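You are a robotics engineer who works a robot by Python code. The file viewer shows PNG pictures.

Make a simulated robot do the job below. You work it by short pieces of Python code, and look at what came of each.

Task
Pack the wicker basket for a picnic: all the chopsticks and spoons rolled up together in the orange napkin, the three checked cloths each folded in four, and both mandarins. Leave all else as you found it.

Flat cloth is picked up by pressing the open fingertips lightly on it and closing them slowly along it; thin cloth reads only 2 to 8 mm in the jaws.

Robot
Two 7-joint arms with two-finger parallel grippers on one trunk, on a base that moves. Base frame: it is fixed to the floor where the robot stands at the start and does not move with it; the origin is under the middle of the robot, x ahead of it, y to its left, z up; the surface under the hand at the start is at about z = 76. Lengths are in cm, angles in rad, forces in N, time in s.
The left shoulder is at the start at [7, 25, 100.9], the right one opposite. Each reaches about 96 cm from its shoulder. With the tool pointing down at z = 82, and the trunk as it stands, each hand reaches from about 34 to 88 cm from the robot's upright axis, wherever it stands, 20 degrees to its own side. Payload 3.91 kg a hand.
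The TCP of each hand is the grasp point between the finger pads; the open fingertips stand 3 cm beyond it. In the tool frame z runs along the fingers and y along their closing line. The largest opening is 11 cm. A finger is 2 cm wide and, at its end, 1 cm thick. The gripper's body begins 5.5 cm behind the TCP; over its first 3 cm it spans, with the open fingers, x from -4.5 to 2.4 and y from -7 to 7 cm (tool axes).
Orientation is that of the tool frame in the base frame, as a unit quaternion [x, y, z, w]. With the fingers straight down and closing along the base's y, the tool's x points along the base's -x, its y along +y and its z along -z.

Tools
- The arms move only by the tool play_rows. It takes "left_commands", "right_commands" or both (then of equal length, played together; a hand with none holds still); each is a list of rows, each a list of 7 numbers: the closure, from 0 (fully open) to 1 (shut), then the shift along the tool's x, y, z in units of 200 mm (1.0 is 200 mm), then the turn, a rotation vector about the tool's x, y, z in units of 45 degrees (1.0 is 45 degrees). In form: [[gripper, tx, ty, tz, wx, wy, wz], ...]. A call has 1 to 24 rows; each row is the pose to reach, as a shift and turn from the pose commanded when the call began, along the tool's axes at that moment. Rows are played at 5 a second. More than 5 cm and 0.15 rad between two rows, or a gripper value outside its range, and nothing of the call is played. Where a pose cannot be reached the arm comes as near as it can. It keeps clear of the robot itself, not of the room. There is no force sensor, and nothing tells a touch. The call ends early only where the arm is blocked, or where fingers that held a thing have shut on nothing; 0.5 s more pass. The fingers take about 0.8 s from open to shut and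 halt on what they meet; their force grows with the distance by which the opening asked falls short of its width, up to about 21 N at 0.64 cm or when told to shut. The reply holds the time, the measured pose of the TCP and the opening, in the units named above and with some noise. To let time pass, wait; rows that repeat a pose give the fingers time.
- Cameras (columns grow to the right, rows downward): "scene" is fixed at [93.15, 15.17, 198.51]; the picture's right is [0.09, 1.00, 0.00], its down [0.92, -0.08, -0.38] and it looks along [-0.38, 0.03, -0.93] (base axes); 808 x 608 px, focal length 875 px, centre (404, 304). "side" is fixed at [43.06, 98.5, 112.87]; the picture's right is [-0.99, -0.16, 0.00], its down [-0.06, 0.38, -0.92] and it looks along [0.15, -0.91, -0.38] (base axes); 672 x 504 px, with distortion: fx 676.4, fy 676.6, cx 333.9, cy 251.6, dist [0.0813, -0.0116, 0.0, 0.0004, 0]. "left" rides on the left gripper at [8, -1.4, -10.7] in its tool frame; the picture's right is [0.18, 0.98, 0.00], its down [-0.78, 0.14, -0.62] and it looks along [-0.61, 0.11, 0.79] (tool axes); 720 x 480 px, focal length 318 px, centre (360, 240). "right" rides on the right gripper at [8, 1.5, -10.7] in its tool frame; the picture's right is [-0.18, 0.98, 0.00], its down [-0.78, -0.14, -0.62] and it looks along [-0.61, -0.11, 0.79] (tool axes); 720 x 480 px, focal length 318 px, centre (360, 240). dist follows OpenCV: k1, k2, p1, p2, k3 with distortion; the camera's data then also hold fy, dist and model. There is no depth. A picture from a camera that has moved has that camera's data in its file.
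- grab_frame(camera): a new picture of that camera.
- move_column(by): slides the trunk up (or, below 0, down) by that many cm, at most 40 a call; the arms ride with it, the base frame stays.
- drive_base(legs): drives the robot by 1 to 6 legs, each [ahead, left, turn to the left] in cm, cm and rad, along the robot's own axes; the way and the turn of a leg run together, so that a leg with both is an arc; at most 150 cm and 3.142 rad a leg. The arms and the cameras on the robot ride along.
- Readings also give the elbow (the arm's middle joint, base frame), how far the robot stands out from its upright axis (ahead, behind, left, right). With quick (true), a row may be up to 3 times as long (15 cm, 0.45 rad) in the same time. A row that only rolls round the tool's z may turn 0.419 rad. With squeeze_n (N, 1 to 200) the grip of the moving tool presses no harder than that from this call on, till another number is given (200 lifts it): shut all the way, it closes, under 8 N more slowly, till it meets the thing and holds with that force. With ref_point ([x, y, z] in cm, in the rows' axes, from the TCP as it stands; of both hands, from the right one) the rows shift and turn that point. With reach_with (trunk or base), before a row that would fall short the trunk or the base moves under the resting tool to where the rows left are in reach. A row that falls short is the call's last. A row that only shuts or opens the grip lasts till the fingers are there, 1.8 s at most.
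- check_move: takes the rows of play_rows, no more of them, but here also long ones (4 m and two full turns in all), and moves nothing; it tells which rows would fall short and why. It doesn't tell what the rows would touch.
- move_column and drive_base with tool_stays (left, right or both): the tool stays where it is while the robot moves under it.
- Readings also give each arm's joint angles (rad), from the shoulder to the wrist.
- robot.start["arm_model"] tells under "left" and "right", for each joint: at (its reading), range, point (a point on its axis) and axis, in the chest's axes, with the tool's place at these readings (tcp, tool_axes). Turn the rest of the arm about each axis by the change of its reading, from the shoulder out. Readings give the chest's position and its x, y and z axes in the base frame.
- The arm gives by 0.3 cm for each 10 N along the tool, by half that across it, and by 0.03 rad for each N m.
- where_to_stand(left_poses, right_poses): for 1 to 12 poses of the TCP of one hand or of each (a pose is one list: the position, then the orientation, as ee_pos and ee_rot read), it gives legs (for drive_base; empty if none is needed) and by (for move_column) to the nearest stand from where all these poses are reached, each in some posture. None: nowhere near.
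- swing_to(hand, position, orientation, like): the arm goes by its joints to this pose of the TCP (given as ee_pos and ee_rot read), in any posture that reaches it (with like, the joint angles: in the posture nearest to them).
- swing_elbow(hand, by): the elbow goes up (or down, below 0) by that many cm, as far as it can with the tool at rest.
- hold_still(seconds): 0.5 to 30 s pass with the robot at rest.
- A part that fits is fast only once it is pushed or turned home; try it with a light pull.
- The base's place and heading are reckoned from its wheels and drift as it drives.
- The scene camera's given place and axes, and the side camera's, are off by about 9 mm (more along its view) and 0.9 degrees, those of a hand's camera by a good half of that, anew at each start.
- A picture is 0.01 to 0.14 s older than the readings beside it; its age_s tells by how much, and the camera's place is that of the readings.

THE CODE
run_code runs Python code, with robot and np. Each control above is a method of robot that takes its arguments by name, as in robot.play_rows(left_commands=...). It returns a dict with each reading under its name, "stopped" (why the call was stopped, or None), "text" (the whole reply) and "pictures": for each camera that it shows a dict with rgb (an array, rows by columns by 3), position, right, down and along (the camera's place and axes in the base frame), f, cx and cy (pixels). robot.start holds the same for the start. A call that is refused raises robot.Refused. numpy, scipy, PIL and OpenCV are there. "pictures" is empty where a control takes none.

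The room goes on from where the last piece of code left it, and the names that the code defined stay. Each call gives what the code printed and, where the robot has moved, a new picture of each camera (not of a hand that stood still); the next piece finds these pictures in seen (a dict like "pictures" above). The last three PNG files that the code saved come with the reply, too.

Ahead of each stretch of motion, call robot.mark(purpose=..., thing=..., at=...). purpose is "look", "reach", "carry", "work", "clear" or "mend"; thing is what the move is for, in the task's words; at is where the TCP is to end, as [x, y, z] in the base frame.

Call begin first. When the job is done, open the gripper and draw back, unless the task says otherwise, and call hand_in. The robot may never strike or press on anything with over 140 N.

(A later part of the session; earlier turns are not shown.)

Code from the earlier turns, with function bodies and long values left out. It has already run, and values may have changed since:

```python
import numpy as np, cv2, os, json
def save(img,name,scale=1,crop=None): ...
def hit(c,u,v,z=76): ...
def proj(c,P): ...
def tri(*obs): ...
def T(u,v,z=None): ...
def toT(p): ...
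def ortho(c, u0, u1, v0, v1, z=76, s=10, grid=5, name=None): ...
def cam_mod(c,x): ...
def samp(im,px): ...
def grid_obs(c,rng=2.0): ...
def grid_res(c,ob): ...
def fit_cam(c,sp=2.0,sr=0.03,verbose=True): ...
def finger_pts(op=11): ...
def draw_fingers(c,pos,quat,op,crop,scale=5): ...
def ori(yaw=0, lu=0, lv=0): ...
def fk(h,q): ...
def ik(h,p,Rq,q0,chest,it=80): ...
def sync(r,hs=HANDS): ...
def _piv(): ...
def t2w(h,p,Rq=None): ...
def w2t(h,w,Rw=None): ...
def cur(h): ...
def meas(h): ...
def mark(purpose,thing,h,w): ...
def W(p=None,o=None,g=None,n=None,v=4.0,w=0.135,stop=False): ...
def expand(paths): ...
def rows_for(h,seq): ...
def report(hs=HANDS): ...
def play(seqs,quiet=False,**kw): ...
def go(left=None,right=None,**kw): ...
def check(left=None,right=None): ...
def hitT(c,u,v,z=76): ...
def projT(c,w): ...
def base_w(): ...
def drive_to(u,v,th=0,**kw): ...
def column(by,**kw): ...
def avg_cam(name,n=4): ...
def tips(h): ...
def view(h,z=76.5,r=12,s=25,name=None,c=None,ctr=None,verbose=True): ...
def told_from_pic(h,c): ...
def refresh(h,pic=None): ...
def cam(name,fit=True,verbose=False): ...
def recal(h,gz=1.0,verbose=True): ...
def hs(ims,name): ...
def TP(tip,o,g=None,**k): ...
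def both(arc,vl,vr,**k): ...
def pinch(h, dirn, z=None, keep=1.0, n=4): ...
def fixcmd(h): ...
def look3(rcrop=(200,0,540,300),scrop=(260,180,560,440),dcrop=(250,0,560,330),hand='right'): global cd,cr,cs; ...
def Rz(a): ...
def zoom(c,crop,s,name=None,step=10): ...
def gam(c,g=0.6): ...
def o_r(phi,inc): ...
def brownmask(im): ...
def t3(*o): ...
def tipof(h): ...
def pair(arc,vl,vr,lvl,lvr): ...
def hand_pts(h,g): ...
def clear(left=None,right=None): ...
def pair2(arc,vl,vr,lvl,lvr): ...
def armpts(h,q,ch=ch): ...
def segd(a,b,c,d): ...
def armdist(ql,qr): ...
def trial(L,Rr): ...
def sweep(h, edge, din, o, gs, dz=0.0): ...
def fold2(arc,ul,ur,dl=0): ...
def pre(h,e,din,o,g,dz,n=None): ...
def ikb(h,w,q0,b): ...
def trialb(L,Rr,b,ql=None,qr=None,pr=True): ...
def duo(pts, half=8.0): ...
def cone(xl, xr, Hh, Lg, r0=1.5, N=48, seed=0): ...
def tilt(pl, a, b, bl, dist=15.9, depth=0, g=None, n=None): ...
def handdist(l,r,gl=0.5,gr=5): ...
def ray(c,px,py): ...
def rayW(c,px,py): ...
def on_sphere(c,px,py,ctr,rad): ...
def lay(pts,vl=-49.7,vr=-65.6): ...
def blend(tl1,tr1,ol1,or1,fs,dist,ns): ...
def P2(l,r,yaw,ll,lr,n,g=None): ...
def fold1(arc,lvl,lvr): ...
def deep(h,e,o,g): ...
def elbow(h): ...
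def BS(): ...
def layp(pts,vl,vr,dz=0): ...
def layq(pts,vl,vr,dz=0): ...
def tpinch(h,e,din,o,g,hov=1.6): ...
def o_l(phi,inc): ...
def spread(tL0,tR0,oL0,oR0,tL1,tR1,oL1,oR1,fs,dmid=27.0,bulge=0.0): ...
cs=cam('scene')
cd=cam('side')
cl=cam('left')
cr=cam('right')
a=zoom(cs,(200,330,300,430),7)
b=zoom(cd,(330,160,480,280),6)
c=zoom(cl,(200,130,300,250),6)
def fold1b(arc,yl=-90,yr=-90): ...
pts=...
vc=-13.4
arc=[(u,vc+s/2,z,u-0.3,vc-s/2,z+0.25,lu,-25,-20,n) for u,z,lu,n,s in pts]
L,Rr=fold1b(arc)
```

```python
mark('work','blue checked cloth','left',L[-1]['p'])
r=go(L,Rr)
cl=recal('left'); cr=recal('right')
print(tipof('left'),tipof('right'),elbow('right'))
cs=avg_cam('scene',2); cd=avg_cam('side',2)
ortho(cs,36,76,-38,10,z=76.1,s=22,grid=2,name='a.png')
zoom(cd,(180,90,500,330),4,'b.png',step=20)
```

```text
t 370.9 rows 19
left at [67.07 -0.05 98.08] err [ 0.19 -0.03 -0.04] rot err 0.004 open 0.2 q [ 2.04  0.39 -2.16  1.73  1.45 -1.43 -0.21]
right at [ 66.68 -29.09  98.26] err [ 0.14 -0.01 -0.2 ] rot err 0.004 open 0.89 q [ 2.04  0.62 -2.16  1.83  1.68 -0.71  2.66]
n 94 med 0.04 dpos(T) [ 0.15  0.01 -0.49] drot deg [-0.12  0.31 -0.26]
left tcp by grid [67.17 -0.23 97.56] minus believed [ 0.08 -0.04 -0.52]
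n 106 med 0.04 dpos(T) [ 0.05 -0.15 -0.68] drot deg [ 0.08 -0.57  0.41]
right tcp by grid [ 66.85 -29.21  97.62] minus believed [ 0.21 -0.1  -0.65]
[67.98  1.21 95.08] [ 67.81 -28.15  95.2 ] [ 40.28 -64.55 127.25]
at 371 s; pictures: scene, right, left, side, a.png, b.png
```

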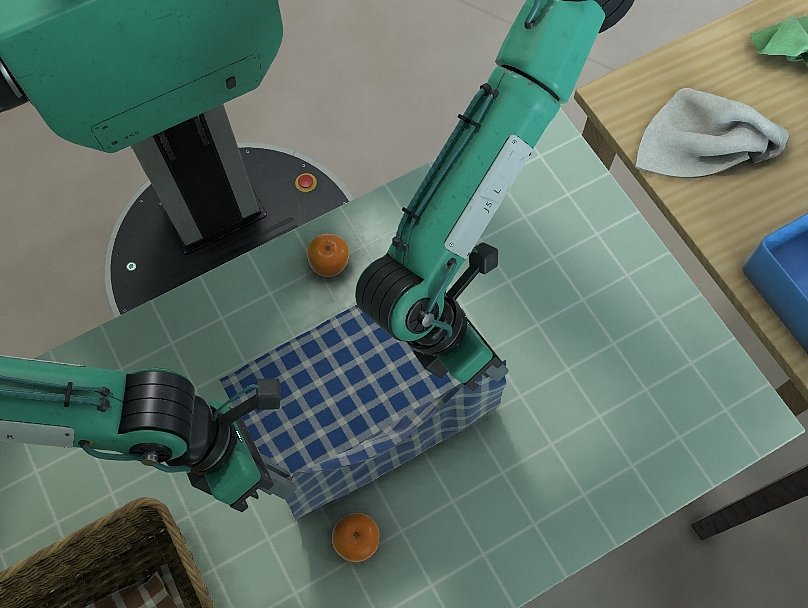

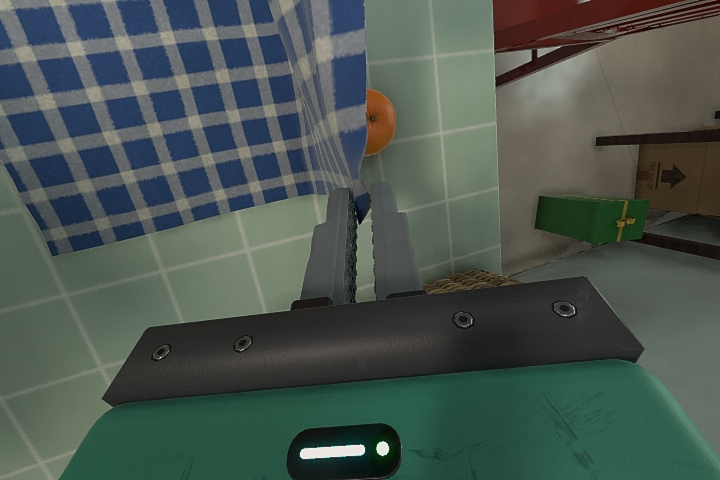

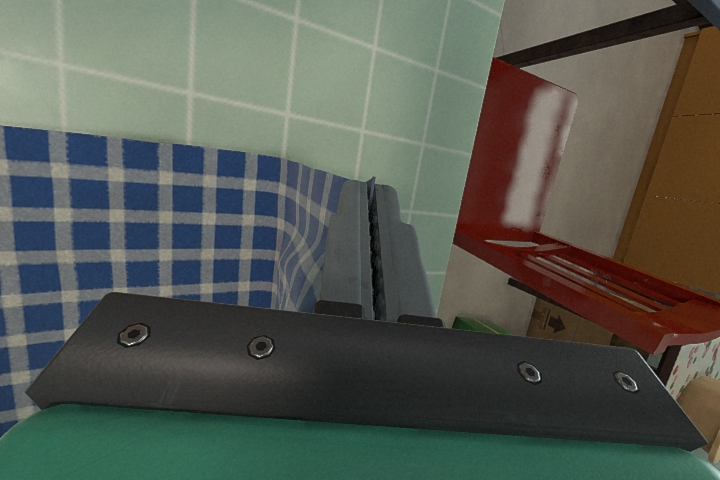

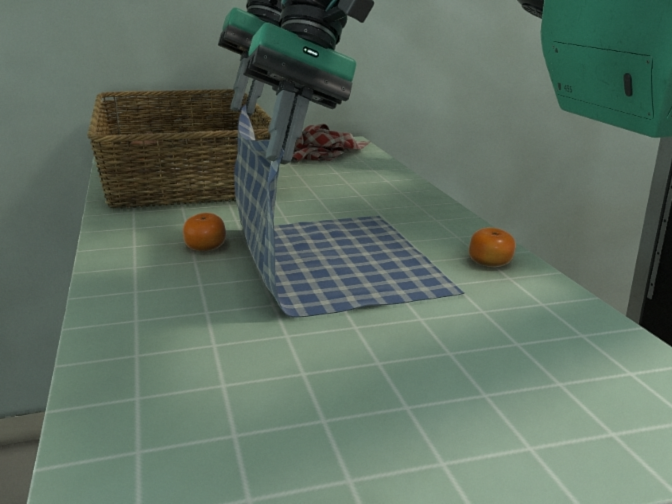

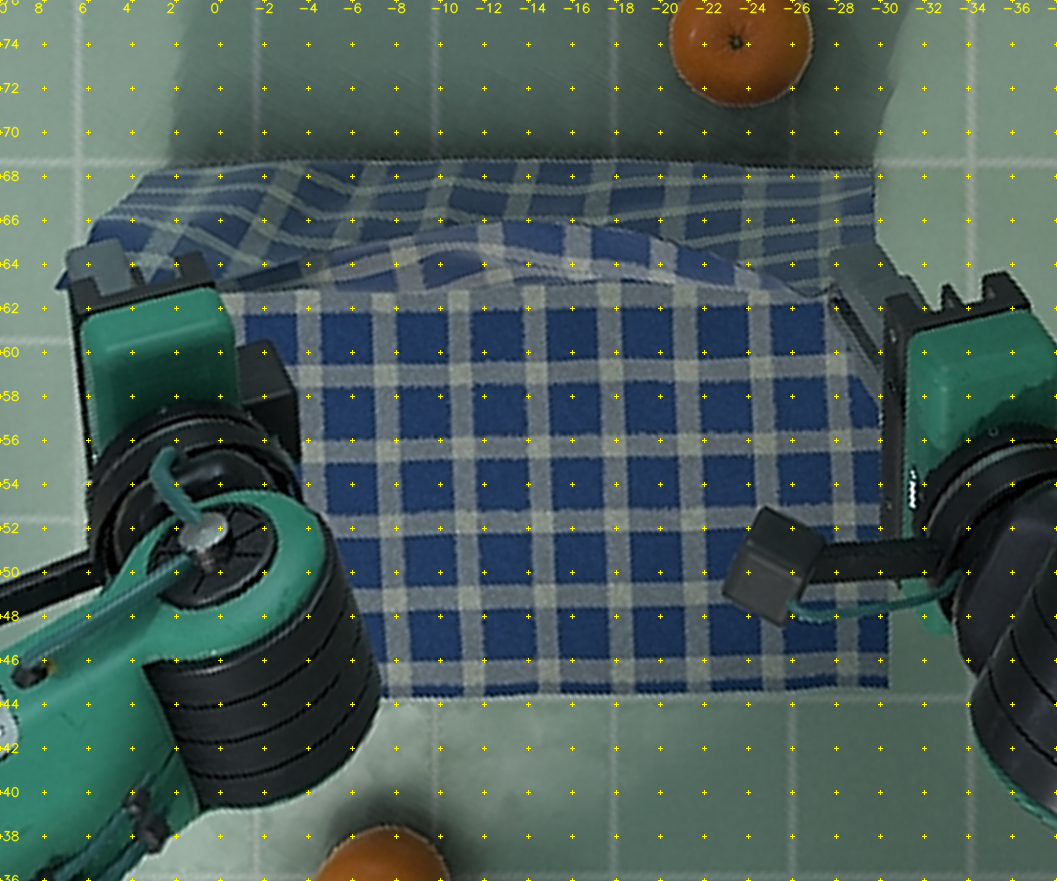

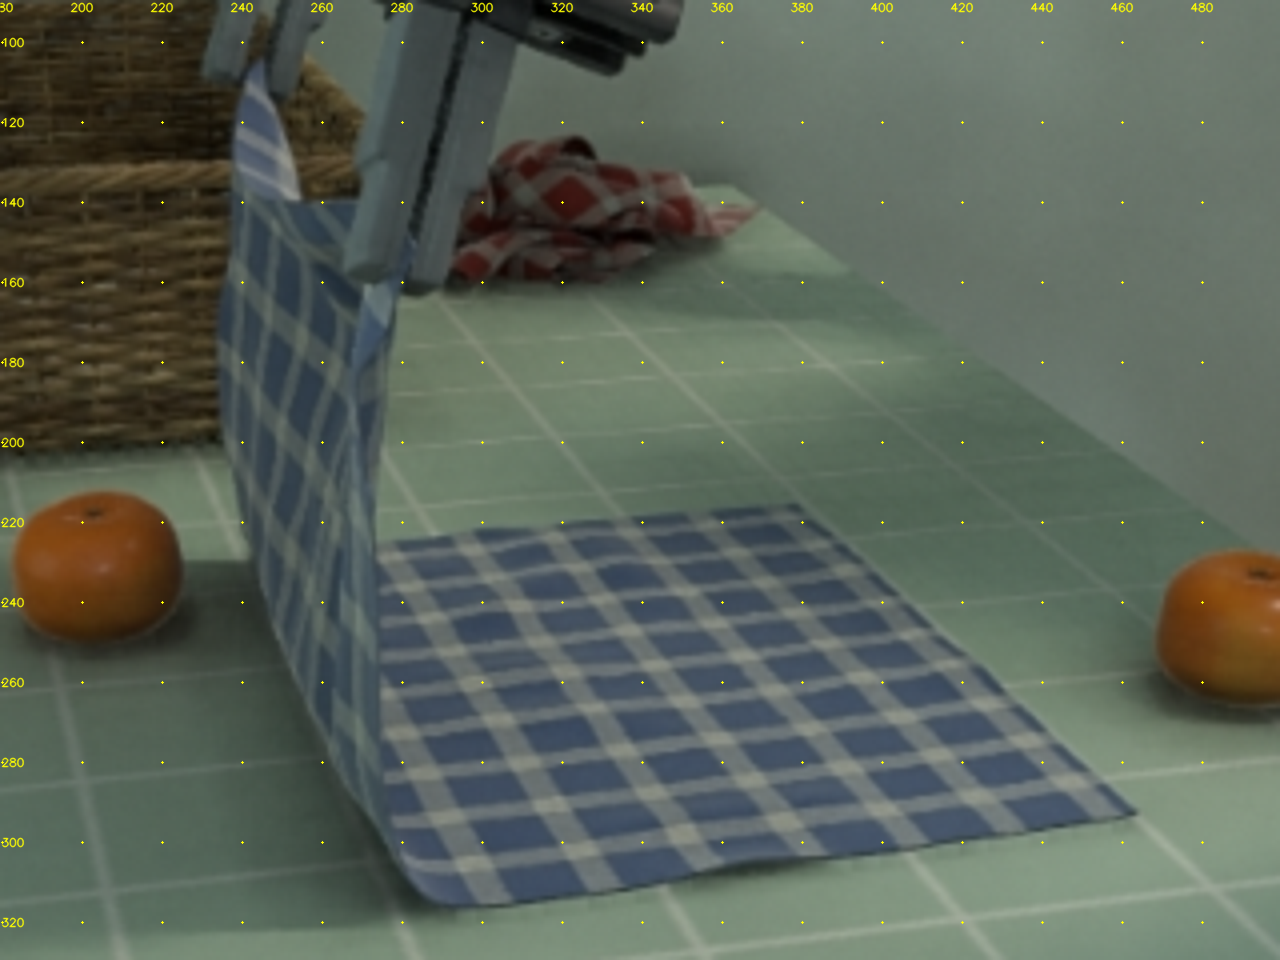

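```python
print(hitT(cd,463.5,293,76.1),hitT(cd,379,215.5,76.1),hitT(cr,52,256,76.1))
def handpts(wp,g=0.5):
    P=[]
    for x in np.linspace(-4.5,2.4,6):
        for y in np.linspace(-7,7,11):
            for z in (-5.5,-8.5): P.append([x,y,z])
    for x in (-1,1):
        for y in (-g/2-1,g/2+1):
            for z in np.linspace(-5.5,3,6): P.append([x,y,z])
    for x in (6.5,9.5):
        for y in (-3,3):
            for z in (-9.5,-12.5): P.append([x,y,z])
    return wp['p']+wp['o'].apply(np.array(P))
MAND=[np.array([35.4,-7.0,78.3]),np.array([74.5,-23.6,78.3])]
def mclear(wp,g=0.5):
    P=handpts(wp,g); out=[]
    for m in MAND:
        d=P-m; rr=np.linalg.norm(d/np.array([3.2,3.2,2.4]),axis=1); dist=np.linalg.norm(d,axis=1)*(1-1/rr); out.append(round(float(dist.min()),1))
    return out
print(L[0].keys())
```

```text
[44.27  1.33 76.1 ] [ 44.73 -30.31  76.1 ] [ 44.73 -30.38  76.1 ]
dict_keys(['p', 'o', 'g', 'n', 'v', 'w', 'stop'])
at 371 s; pictures: none, as the robot has not moved
```

```python
pts=[(65,96.0,-23,-25,-20,0.95,-28.45,2),(59.4,94.3,-25,-24,-20,0.6,-28.85,3),(53.2,89.4,-28,-20,-20,0.4,-29.1,3),(49.0,84.0,-29,-14,-20,0.3,-29.2,3),(46.9,80.0,-29,-9,-20,0.3,-29.2,2),(45.9,78.1,-29,-6,-20,0.3,-29.2,2)]
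arc=[(u-0.15,vl,z,u+0.25,vr,z+0.1,lu,lvl,lvr,n) for u,z,lu,lvl,lvr,vl,vr,n in pts]
L,Rr=fold1b(arc)
trialb(L,Rr,BS()); clear(L,Rr); print([mclear(l) for l in L])
check(L,Rr)
```

```text
[64. -0. 99.] eL 0.0 eR 0.0 d 25.7 q2,q4 L [0.49 1.85] R [0.76 1.92] elb [ 44.  25. 124.] [ 40. -68. 109.]
   [58. -1. 97.] eL 0.0 eR 0.0 d 26.2 q2,q4 L [0.52 2.04] R [0.74 2.12] elb [ 44.  26. 124.] [ 38. -68.  99.]
   [52. -1. 92.] eL 0.0 eR 0.0 d 27.8 q2,q4 L [0.56 2.25] R [0.63 2.32] elb [ 44.  28. 121.] [ 31. -65.  87.]
   [47. -0. 87.] eL 0.0 eR 0.0 d 29.7 q2,q4 L [0.63 2.37] R [0.51 2.41] elb [ 43.  30. 114.] [ 23. -61.  79.]
   [45. -0. 83.] eL 0.0 eR 0.0 d 31.1 q2,q4 L [0.73 2.41] R [0.41 2.42] elb [ 41.  33. 106.] [ 16. -57.  76.]
   [44. -0. 81.] eL 0.0 eR 0.0 d 31.8 q2,q4 L [0.78 2.42] R [0.36 2.42] elb [ 38.  35. 102.] [ 12. -55.  75.]
left tips over table 1.5 body 6.0 mandarin 2.3 basket 37.5
right tips over table 1.4 body 5.2 mandarin 16.4 basket 12.5
[[26.3, 27.9], [21.1, 28.7], [13.4, 29.2], [6.9, 29.8], [3.0, 30.3], [1.4, 30.8]]
15 rows: every row is in reach
at 371 s; pictures: scene, side
```

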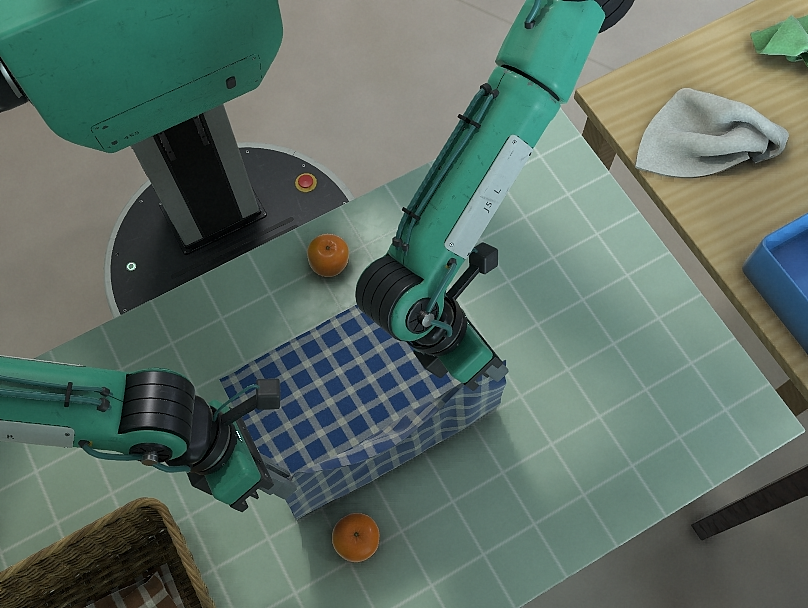

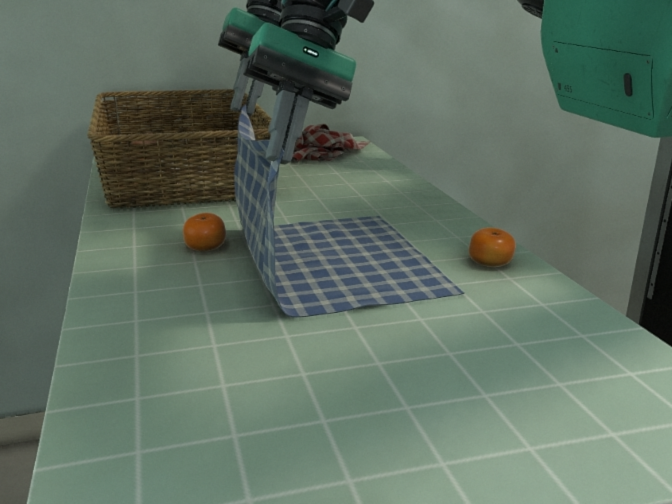

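```python
pts=[(65,96.0,-23,-25,-20,0.95,-28.45,2),(59.4,94.3,-25,-24,-20,0.6,-28.85,3),(53.2,89.4,-27,-19,-20,0.4,-29.1,3),(49.0,84.0,-27,-12,-20,0.3,-29.2,3),(46.9,80.0,-27,-7,-20,0.3,-29.2,2),(45.9,78.1,-27,-4,-20,0.3,-29.2,2)]
arc=[(u-0.15,vl,z,u+0.25,vr,z+0.1,lu,lvl,lvr,n) for u,z,lu,lvl,lvr,vl,vr,n in pts]
L,Rr=fold1b(arc); print([mclear(l) for l in L])
mark('work','blue checked cloth','left',L[-1]['p'])
r=go(L,Rr)
cl=recal('left'); cr=recal('right')
print(tipof('left'),tipof('right'),elbow('right'))
cs=avg_cam('scene',2); cd=avg_cam('side',2)
ortho(cs,36,76,-38,10,z=76.5,s=22,grid=2,name='a.png')
zoom(cd,(220,130,540,350),4,'b.png',step=20)
```

```text
[[26.3, 27.9], [21.1, 28.7], [13.6, 29.2], [7.5, 29.8], [3.5, 30.3], [2.0, 30.8]]
t 374.6 rows 15
left at [44.55  0.17 80.73] err [ 0.15  0.08 -0.04] rot err 0.007 open 0.2 q [ 1.64  0.68 -2.21  2.42  0.69 -1.37  0.39]
right at [ 45.   -30.23  80.59] err [ 0.13 -0.01 -0.13] rot err 0.005 open 0.89 q [ 0.9   0.92 -1.44  2.4   0.57 -1.19  3.01]
n 130 med 0.17 dpos(T) [-0.4   0.09 -0.16] drot deg [-0.07  0.42 -0.37]
left tcp by grid [44.01  0.08 80.56] minus believed [-0.51  0.04 -0.2 ]
n 89 med 0.05 dpos(T) [-0.46 -0.01 -0.34] drot deg [ 0.36 -0.5   0.  ]
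right tcp by grid [ 44.58 -30.21  80.24] minus believed [-0.35  0.07 -0.33]
[45.24  0.34 77.9 ] [ 45.8  -29.13  77.87] [ 30.03 -73.11  96.71]
at 375 s; pictures: scene, right, left, side, a.png, b.png
```

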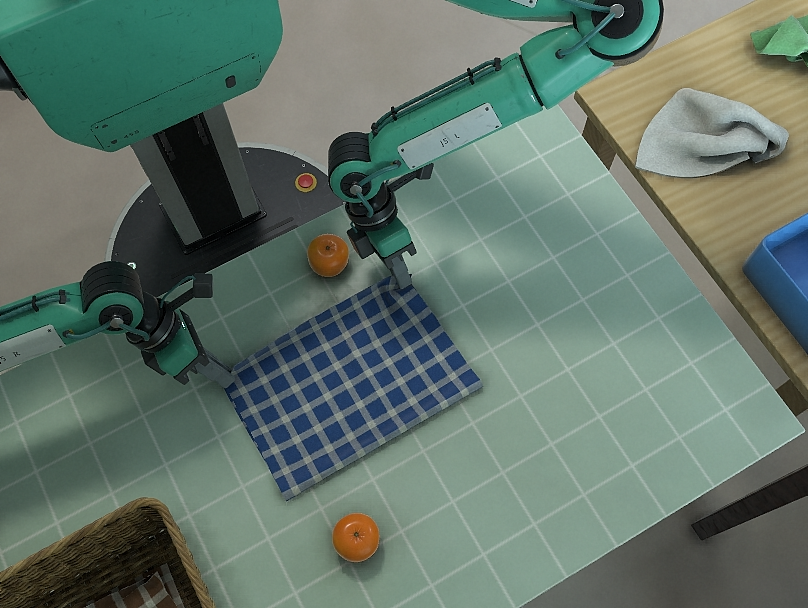

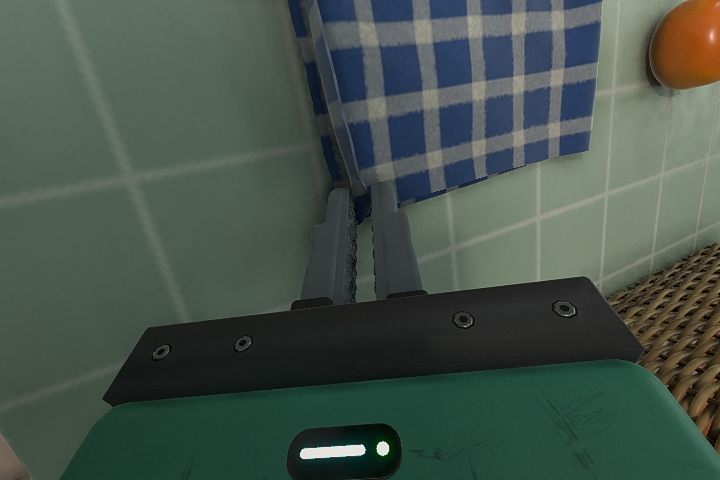

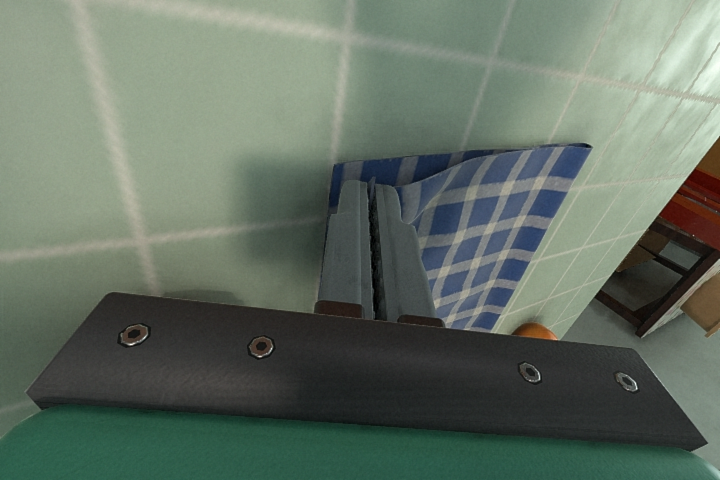

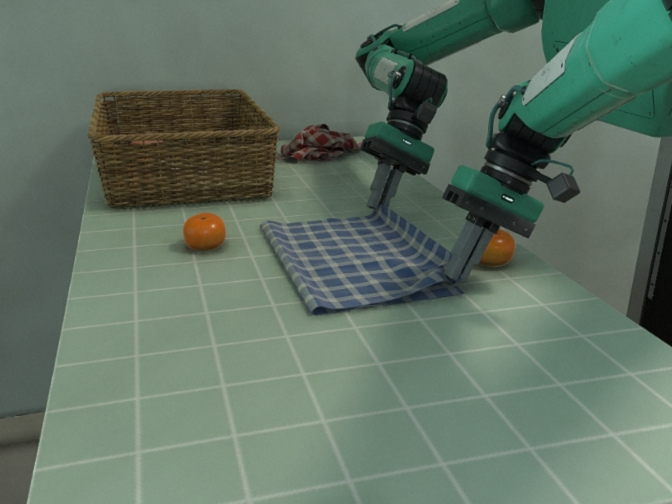

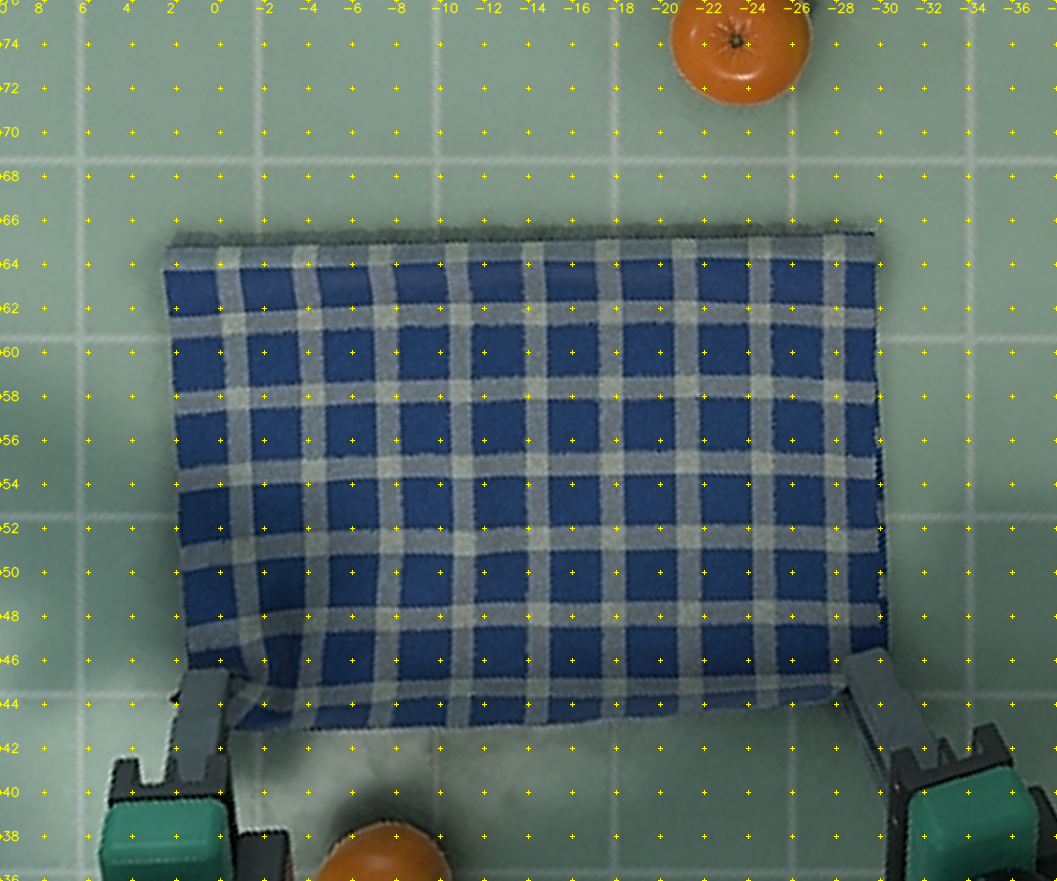

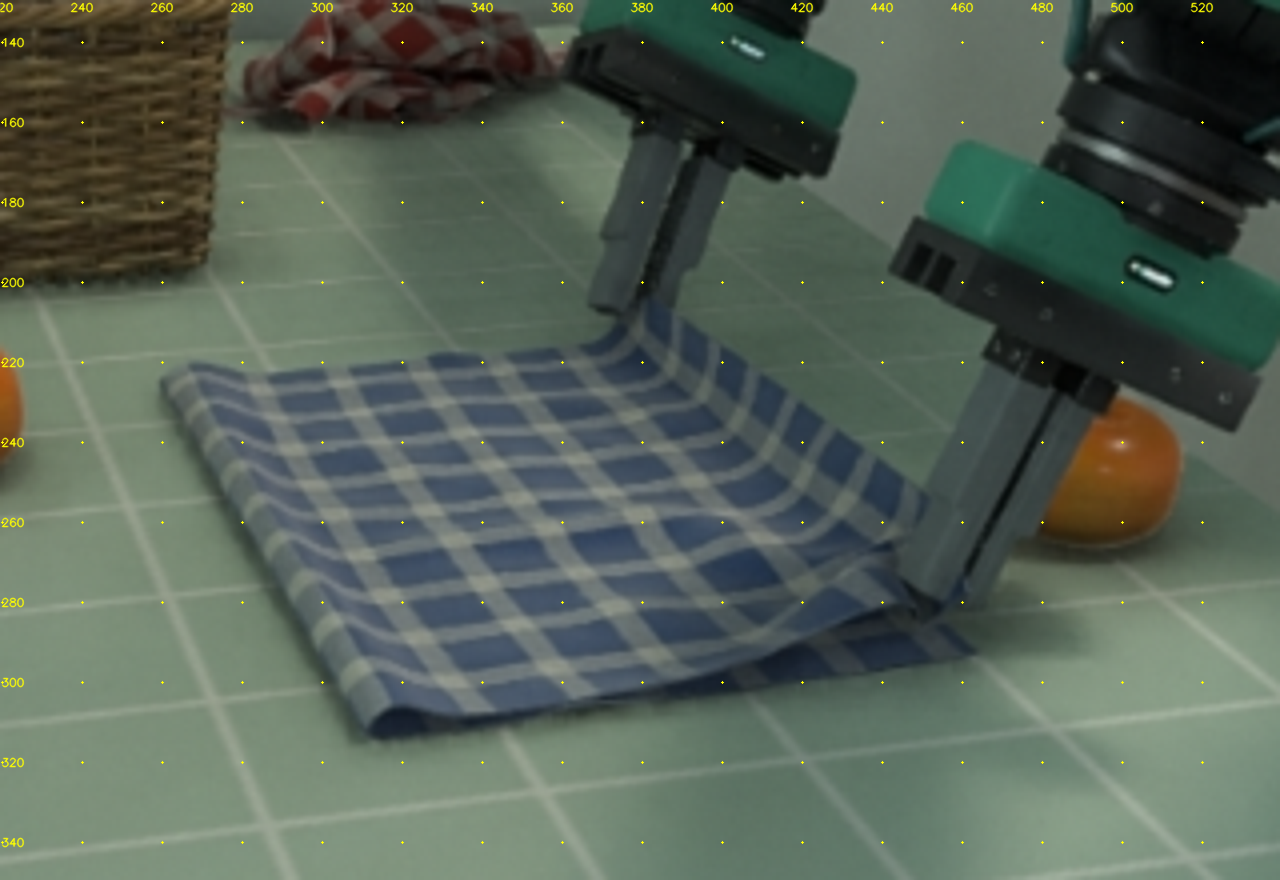

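```python
tl,ol=tipof('left'),cur('left')[1]; tr,orr=tipof('right'),cur('right')[1]
oLp=ori(-180,0,-4.5); oRp=ori(0,0,-4.5)
eL=np.array([62.6,-26.7,76.1]); eR=np.array([47.2,-27.0,76.1])
L=[TP(tl+[0,0,0.1],ol,2.4,n=2),TP(tl+[-0.9,0,2.8],ori(-90,-20,-3),2.6,n=2),TP([48,-3,85],ori(-112,-8,0),3.0,n=3),TP([57,-14,86],ori(-150,0,-2),3.55,n=5)]+sweep('left',eL,(0,1),oLp,[(3.55,5)],3.5)
Rr=[TP(tr+[0,0,0.1],orr,2.4,n=2),TP(tr+[-0.9,-0.6,2.8],ori(-88,-20,-18),2.6,n=2),TP([45.3,-30,84],ori(-68,-10,-13),3.0,n=3),TP([46,-29.5,84],ori(-30,-3,-7),3.55,n=5)]+sweep('right',eR,(0,1),oRp,[(3.55,5)],3.5)
trialb(L,Rr,BS()); clear(L,Rr); print([round(float(handdist(l,r_,3,3)),1) for l,r_ in zip(L,Rr)]); print([mclear(l,3) for l in L])
check(L,Rr)
```

```text
[44.  0. 81.] eL 0.0 eR 0.0 d 32.2 q2,q4 L [0.81 2.42] R [0.46 2.4 ] elb [ 37.  36. 102.] [ 14. -59.  77.]
   [43.  0. 84.] eL 0.0 eR 0.0 d 32.6 q2,q4 L [0.83 2.43] R [0.58 2.42] elb [ 37.  36. 106.] [ 21. -63.  80.]
   [48. -3. 88.] eL 0.0 eR 0.0 d 29.4 q2,q4 L [0.74 2.24] R [0.82 2.35] elb [ 40.  34. 111.] [ 34. -70.  97.]
   [ 57. -14.  89.] eL 0.0 eR 0.0 d 20.1 q2,q4 L [0.37 1.74] R [0.78 2.24] elb [ 48.  21. 113.] [ 39. -69. 107.]
   [ 63. -29.  82.] eL 0.0 eR 0.0 d 14.5 q2,q4 L [-0.05  1.18] R [0.71 2.13] elb [ 49.   4. 107.] [ 40. -67. 105.]
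left tips over table 0.9 body 6.3 mandarin 2.7 basket 7.5
right tips over table 0.7 body 5.2 mandarin 17.7 basket 11.7
[17.2, 17.5, 14.3, 8.3, 4.0]
[[1.9, 31.2], [5.7, 31.8], [9.5, 28.1], [18.6, 15.9], [26.1, 8.1]]
19 rows: every row is in reach
at 375 s; pictures: scene, side
```

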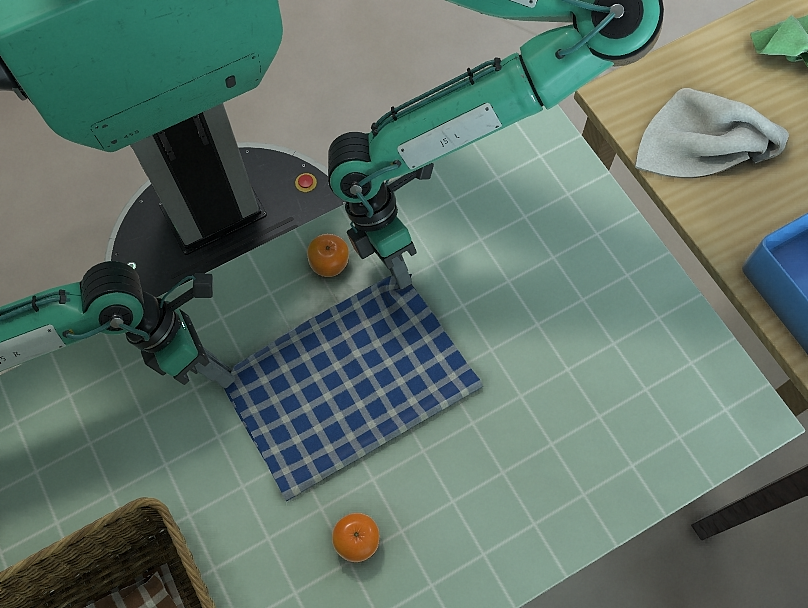

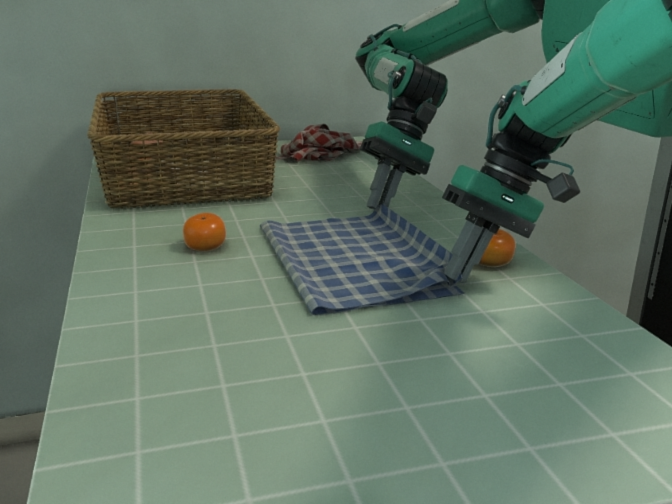

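```python
mark('reach','blue checked cloth','left',L[-1]['p'])
r=go(L,Rr)
cl=recal('left'); cr=recal('right')
print(tipof('left'),tipof('right'),elbow('right'))
cs=avg_cam('scene',2); cd=avg_cam('side',2)
a=view('left',z=76.3,r=9,s=36,c=cl); b=view('right',z=76.3,r=9,s=36,c=cr); hs([a,b],'a.png')
zoom(cd,(220,130,540,350),4,'b.png',step=20)
ortho(cs,36,76,-38,10,z=76.3,s=22,grid=2,name='c.png')
```

```text
t 379.9 rows 19
left at [ 62.65 -28.65  82.33] err [ 0.05  0.05 -0.12] rot err 0.003 open 3.6 q [ 1.6  -0.09 -1.93  1.19  1.72 -1.32 -1.9 ]
right at [ 47.36 -28.95  82.31] err [ 0.16  0.06 -0.14] rot err 0.001 open 3.56 q [ 1.13  0.69 -1.41  2.13  1.23 -1.57  1.4 ]
n 41 med 0.11 dpos(T) [ 0.38 -0.74 -0.15] drot deg [ 0.66  0.19 -0.28]
left tcp by grid [ 62.87 -29.39  82.22] minus believed [ 0.34 -0.59 -0.14]
n 72 med 0.07 dpos(T) [-0.12  0.18 -0.06] drot deg [-0.11 -0.1  -0.21]
right tcp by grid [ 47.29 -28.8   82.26] minus believed [-0.1   0.13 -0.05]
[ 62.94 -29.06  79.33] [ 47.1  -28.64  79.41] [ 38.8  -66.32  99.26]
at 380 s; pictures: scene, right, left, side, a.png, b.png, c.png
```

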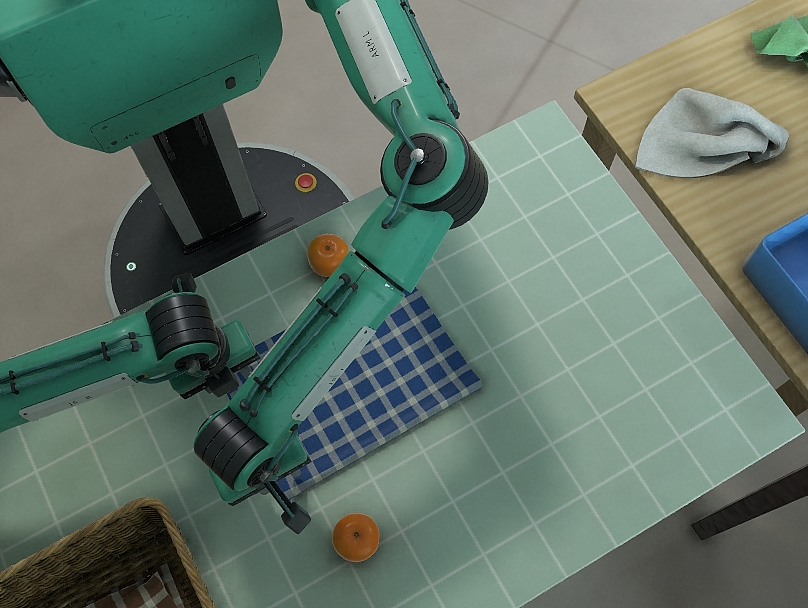

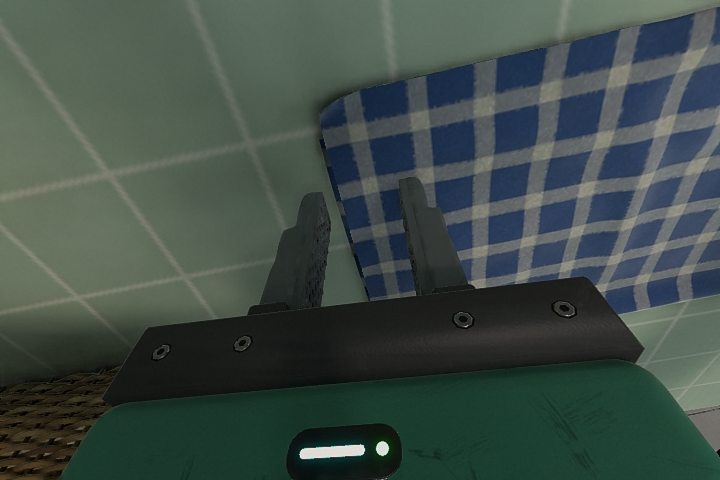

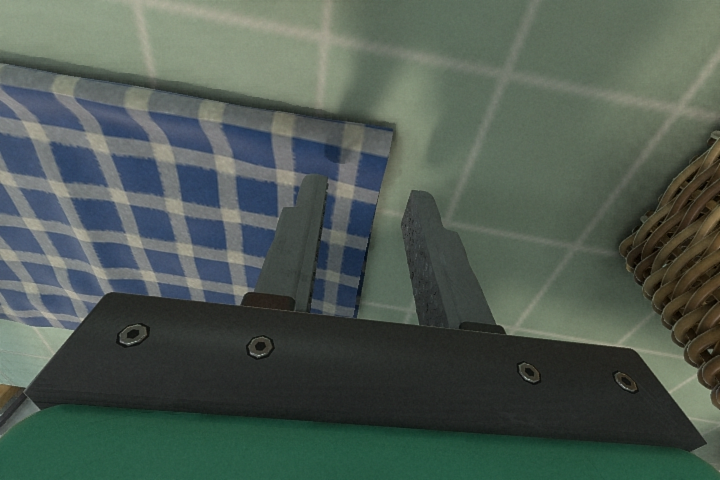

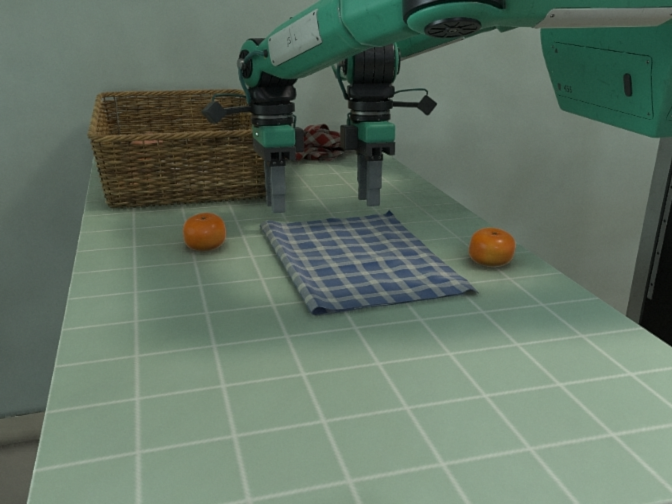

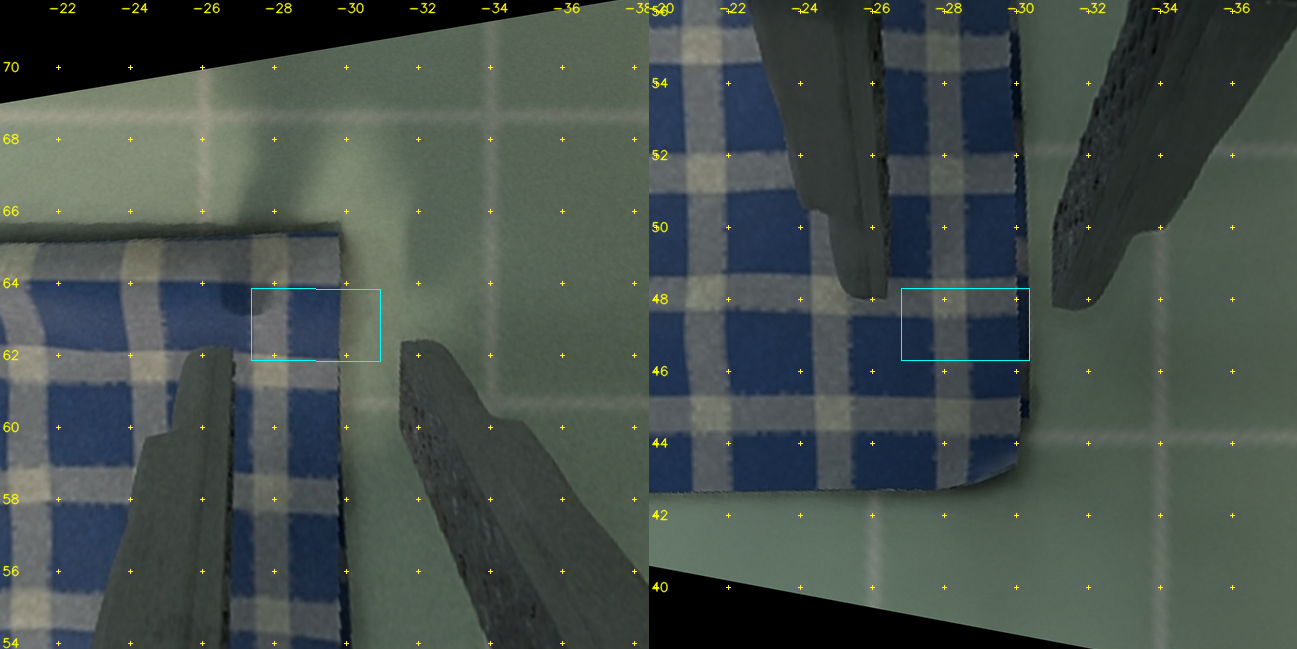

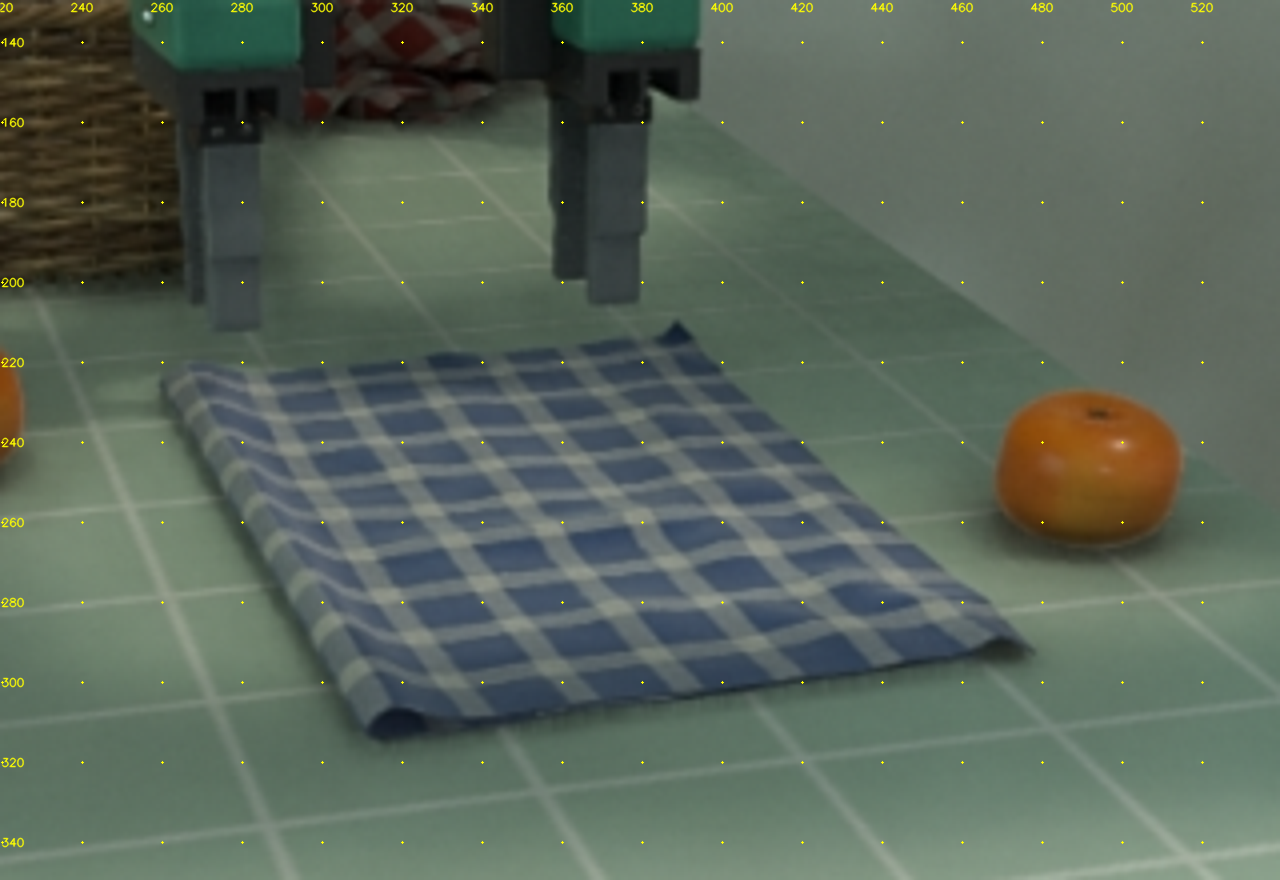

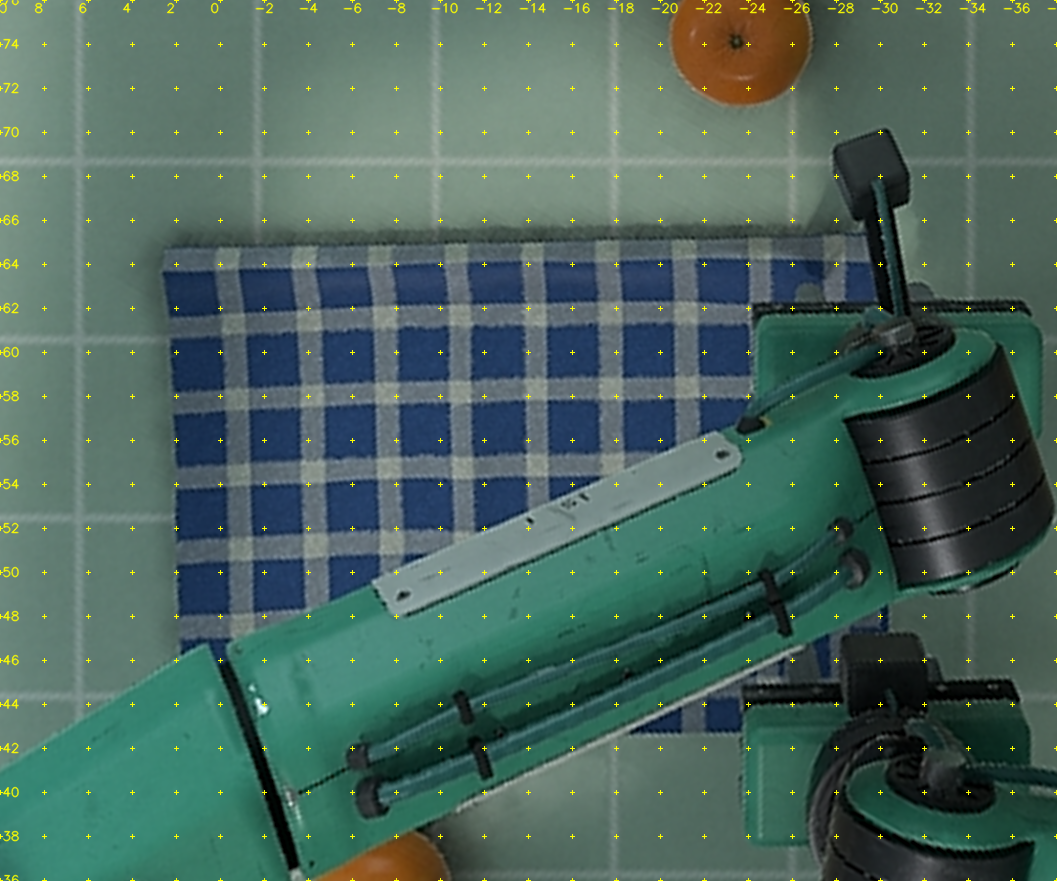

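```python
eL=np.array([62.7,-26.85,76.1]); eR=np.array([47.2,-27.25,76.1])
gs=[(3.55,3),(0.7,5),(0,1)]
L=sweep('left',eL,(0,1),oLp,[(3.55,2)],0.9)+sweep('left',eL,(0,1),oLp,[(3.55,1),(0.7,5),(0,1)])+sweep('left',eL,(0,1),oLp,[(0,2)],0.3)
Rr=sweep('right',eR,(0,1),oRp,[(3.55,2)],0.9)+sweep('right',eR,(0,1),oRp,[(3.55,1),(0.7,5),(0,1)])+sweep('right',eR,(0,1),oRp,[(0,2)],0.3)
mark('reach','blue checked cloth','left',L[-1]['p'])
r=go(L,Rr)
cl=avg_cam('left',2); cr=avg_cam('right',2); cd=avg_cam('side',2)
hs([zoom(cl,(280,110,460,290),4),zoom(cr,(270,110,450,290),4)],'a.png')
zoom(cd,(220,130,540,350),4,'b.png',step=20)
```

```text
t 382.3 rows 11
left at [ 62.83 -27.28  79.3 ] err [ 0.13  0.03 -0.07] rot err 0.004 open 0.43 q [ 1.57 -0.05 -1.96  1.22  1.68 -1.28 -1.89]
right at [ 47.47 -27.76  79.34] err [ 0.27 -0.05 -0.03] rot err 0.006 open 0.59 q [ 1.09  0.65 -1.43  2.09  1.17 -1.54  1.4 ]
at 382 s; pictures: scene, right, left, side, a.png, b.png
```

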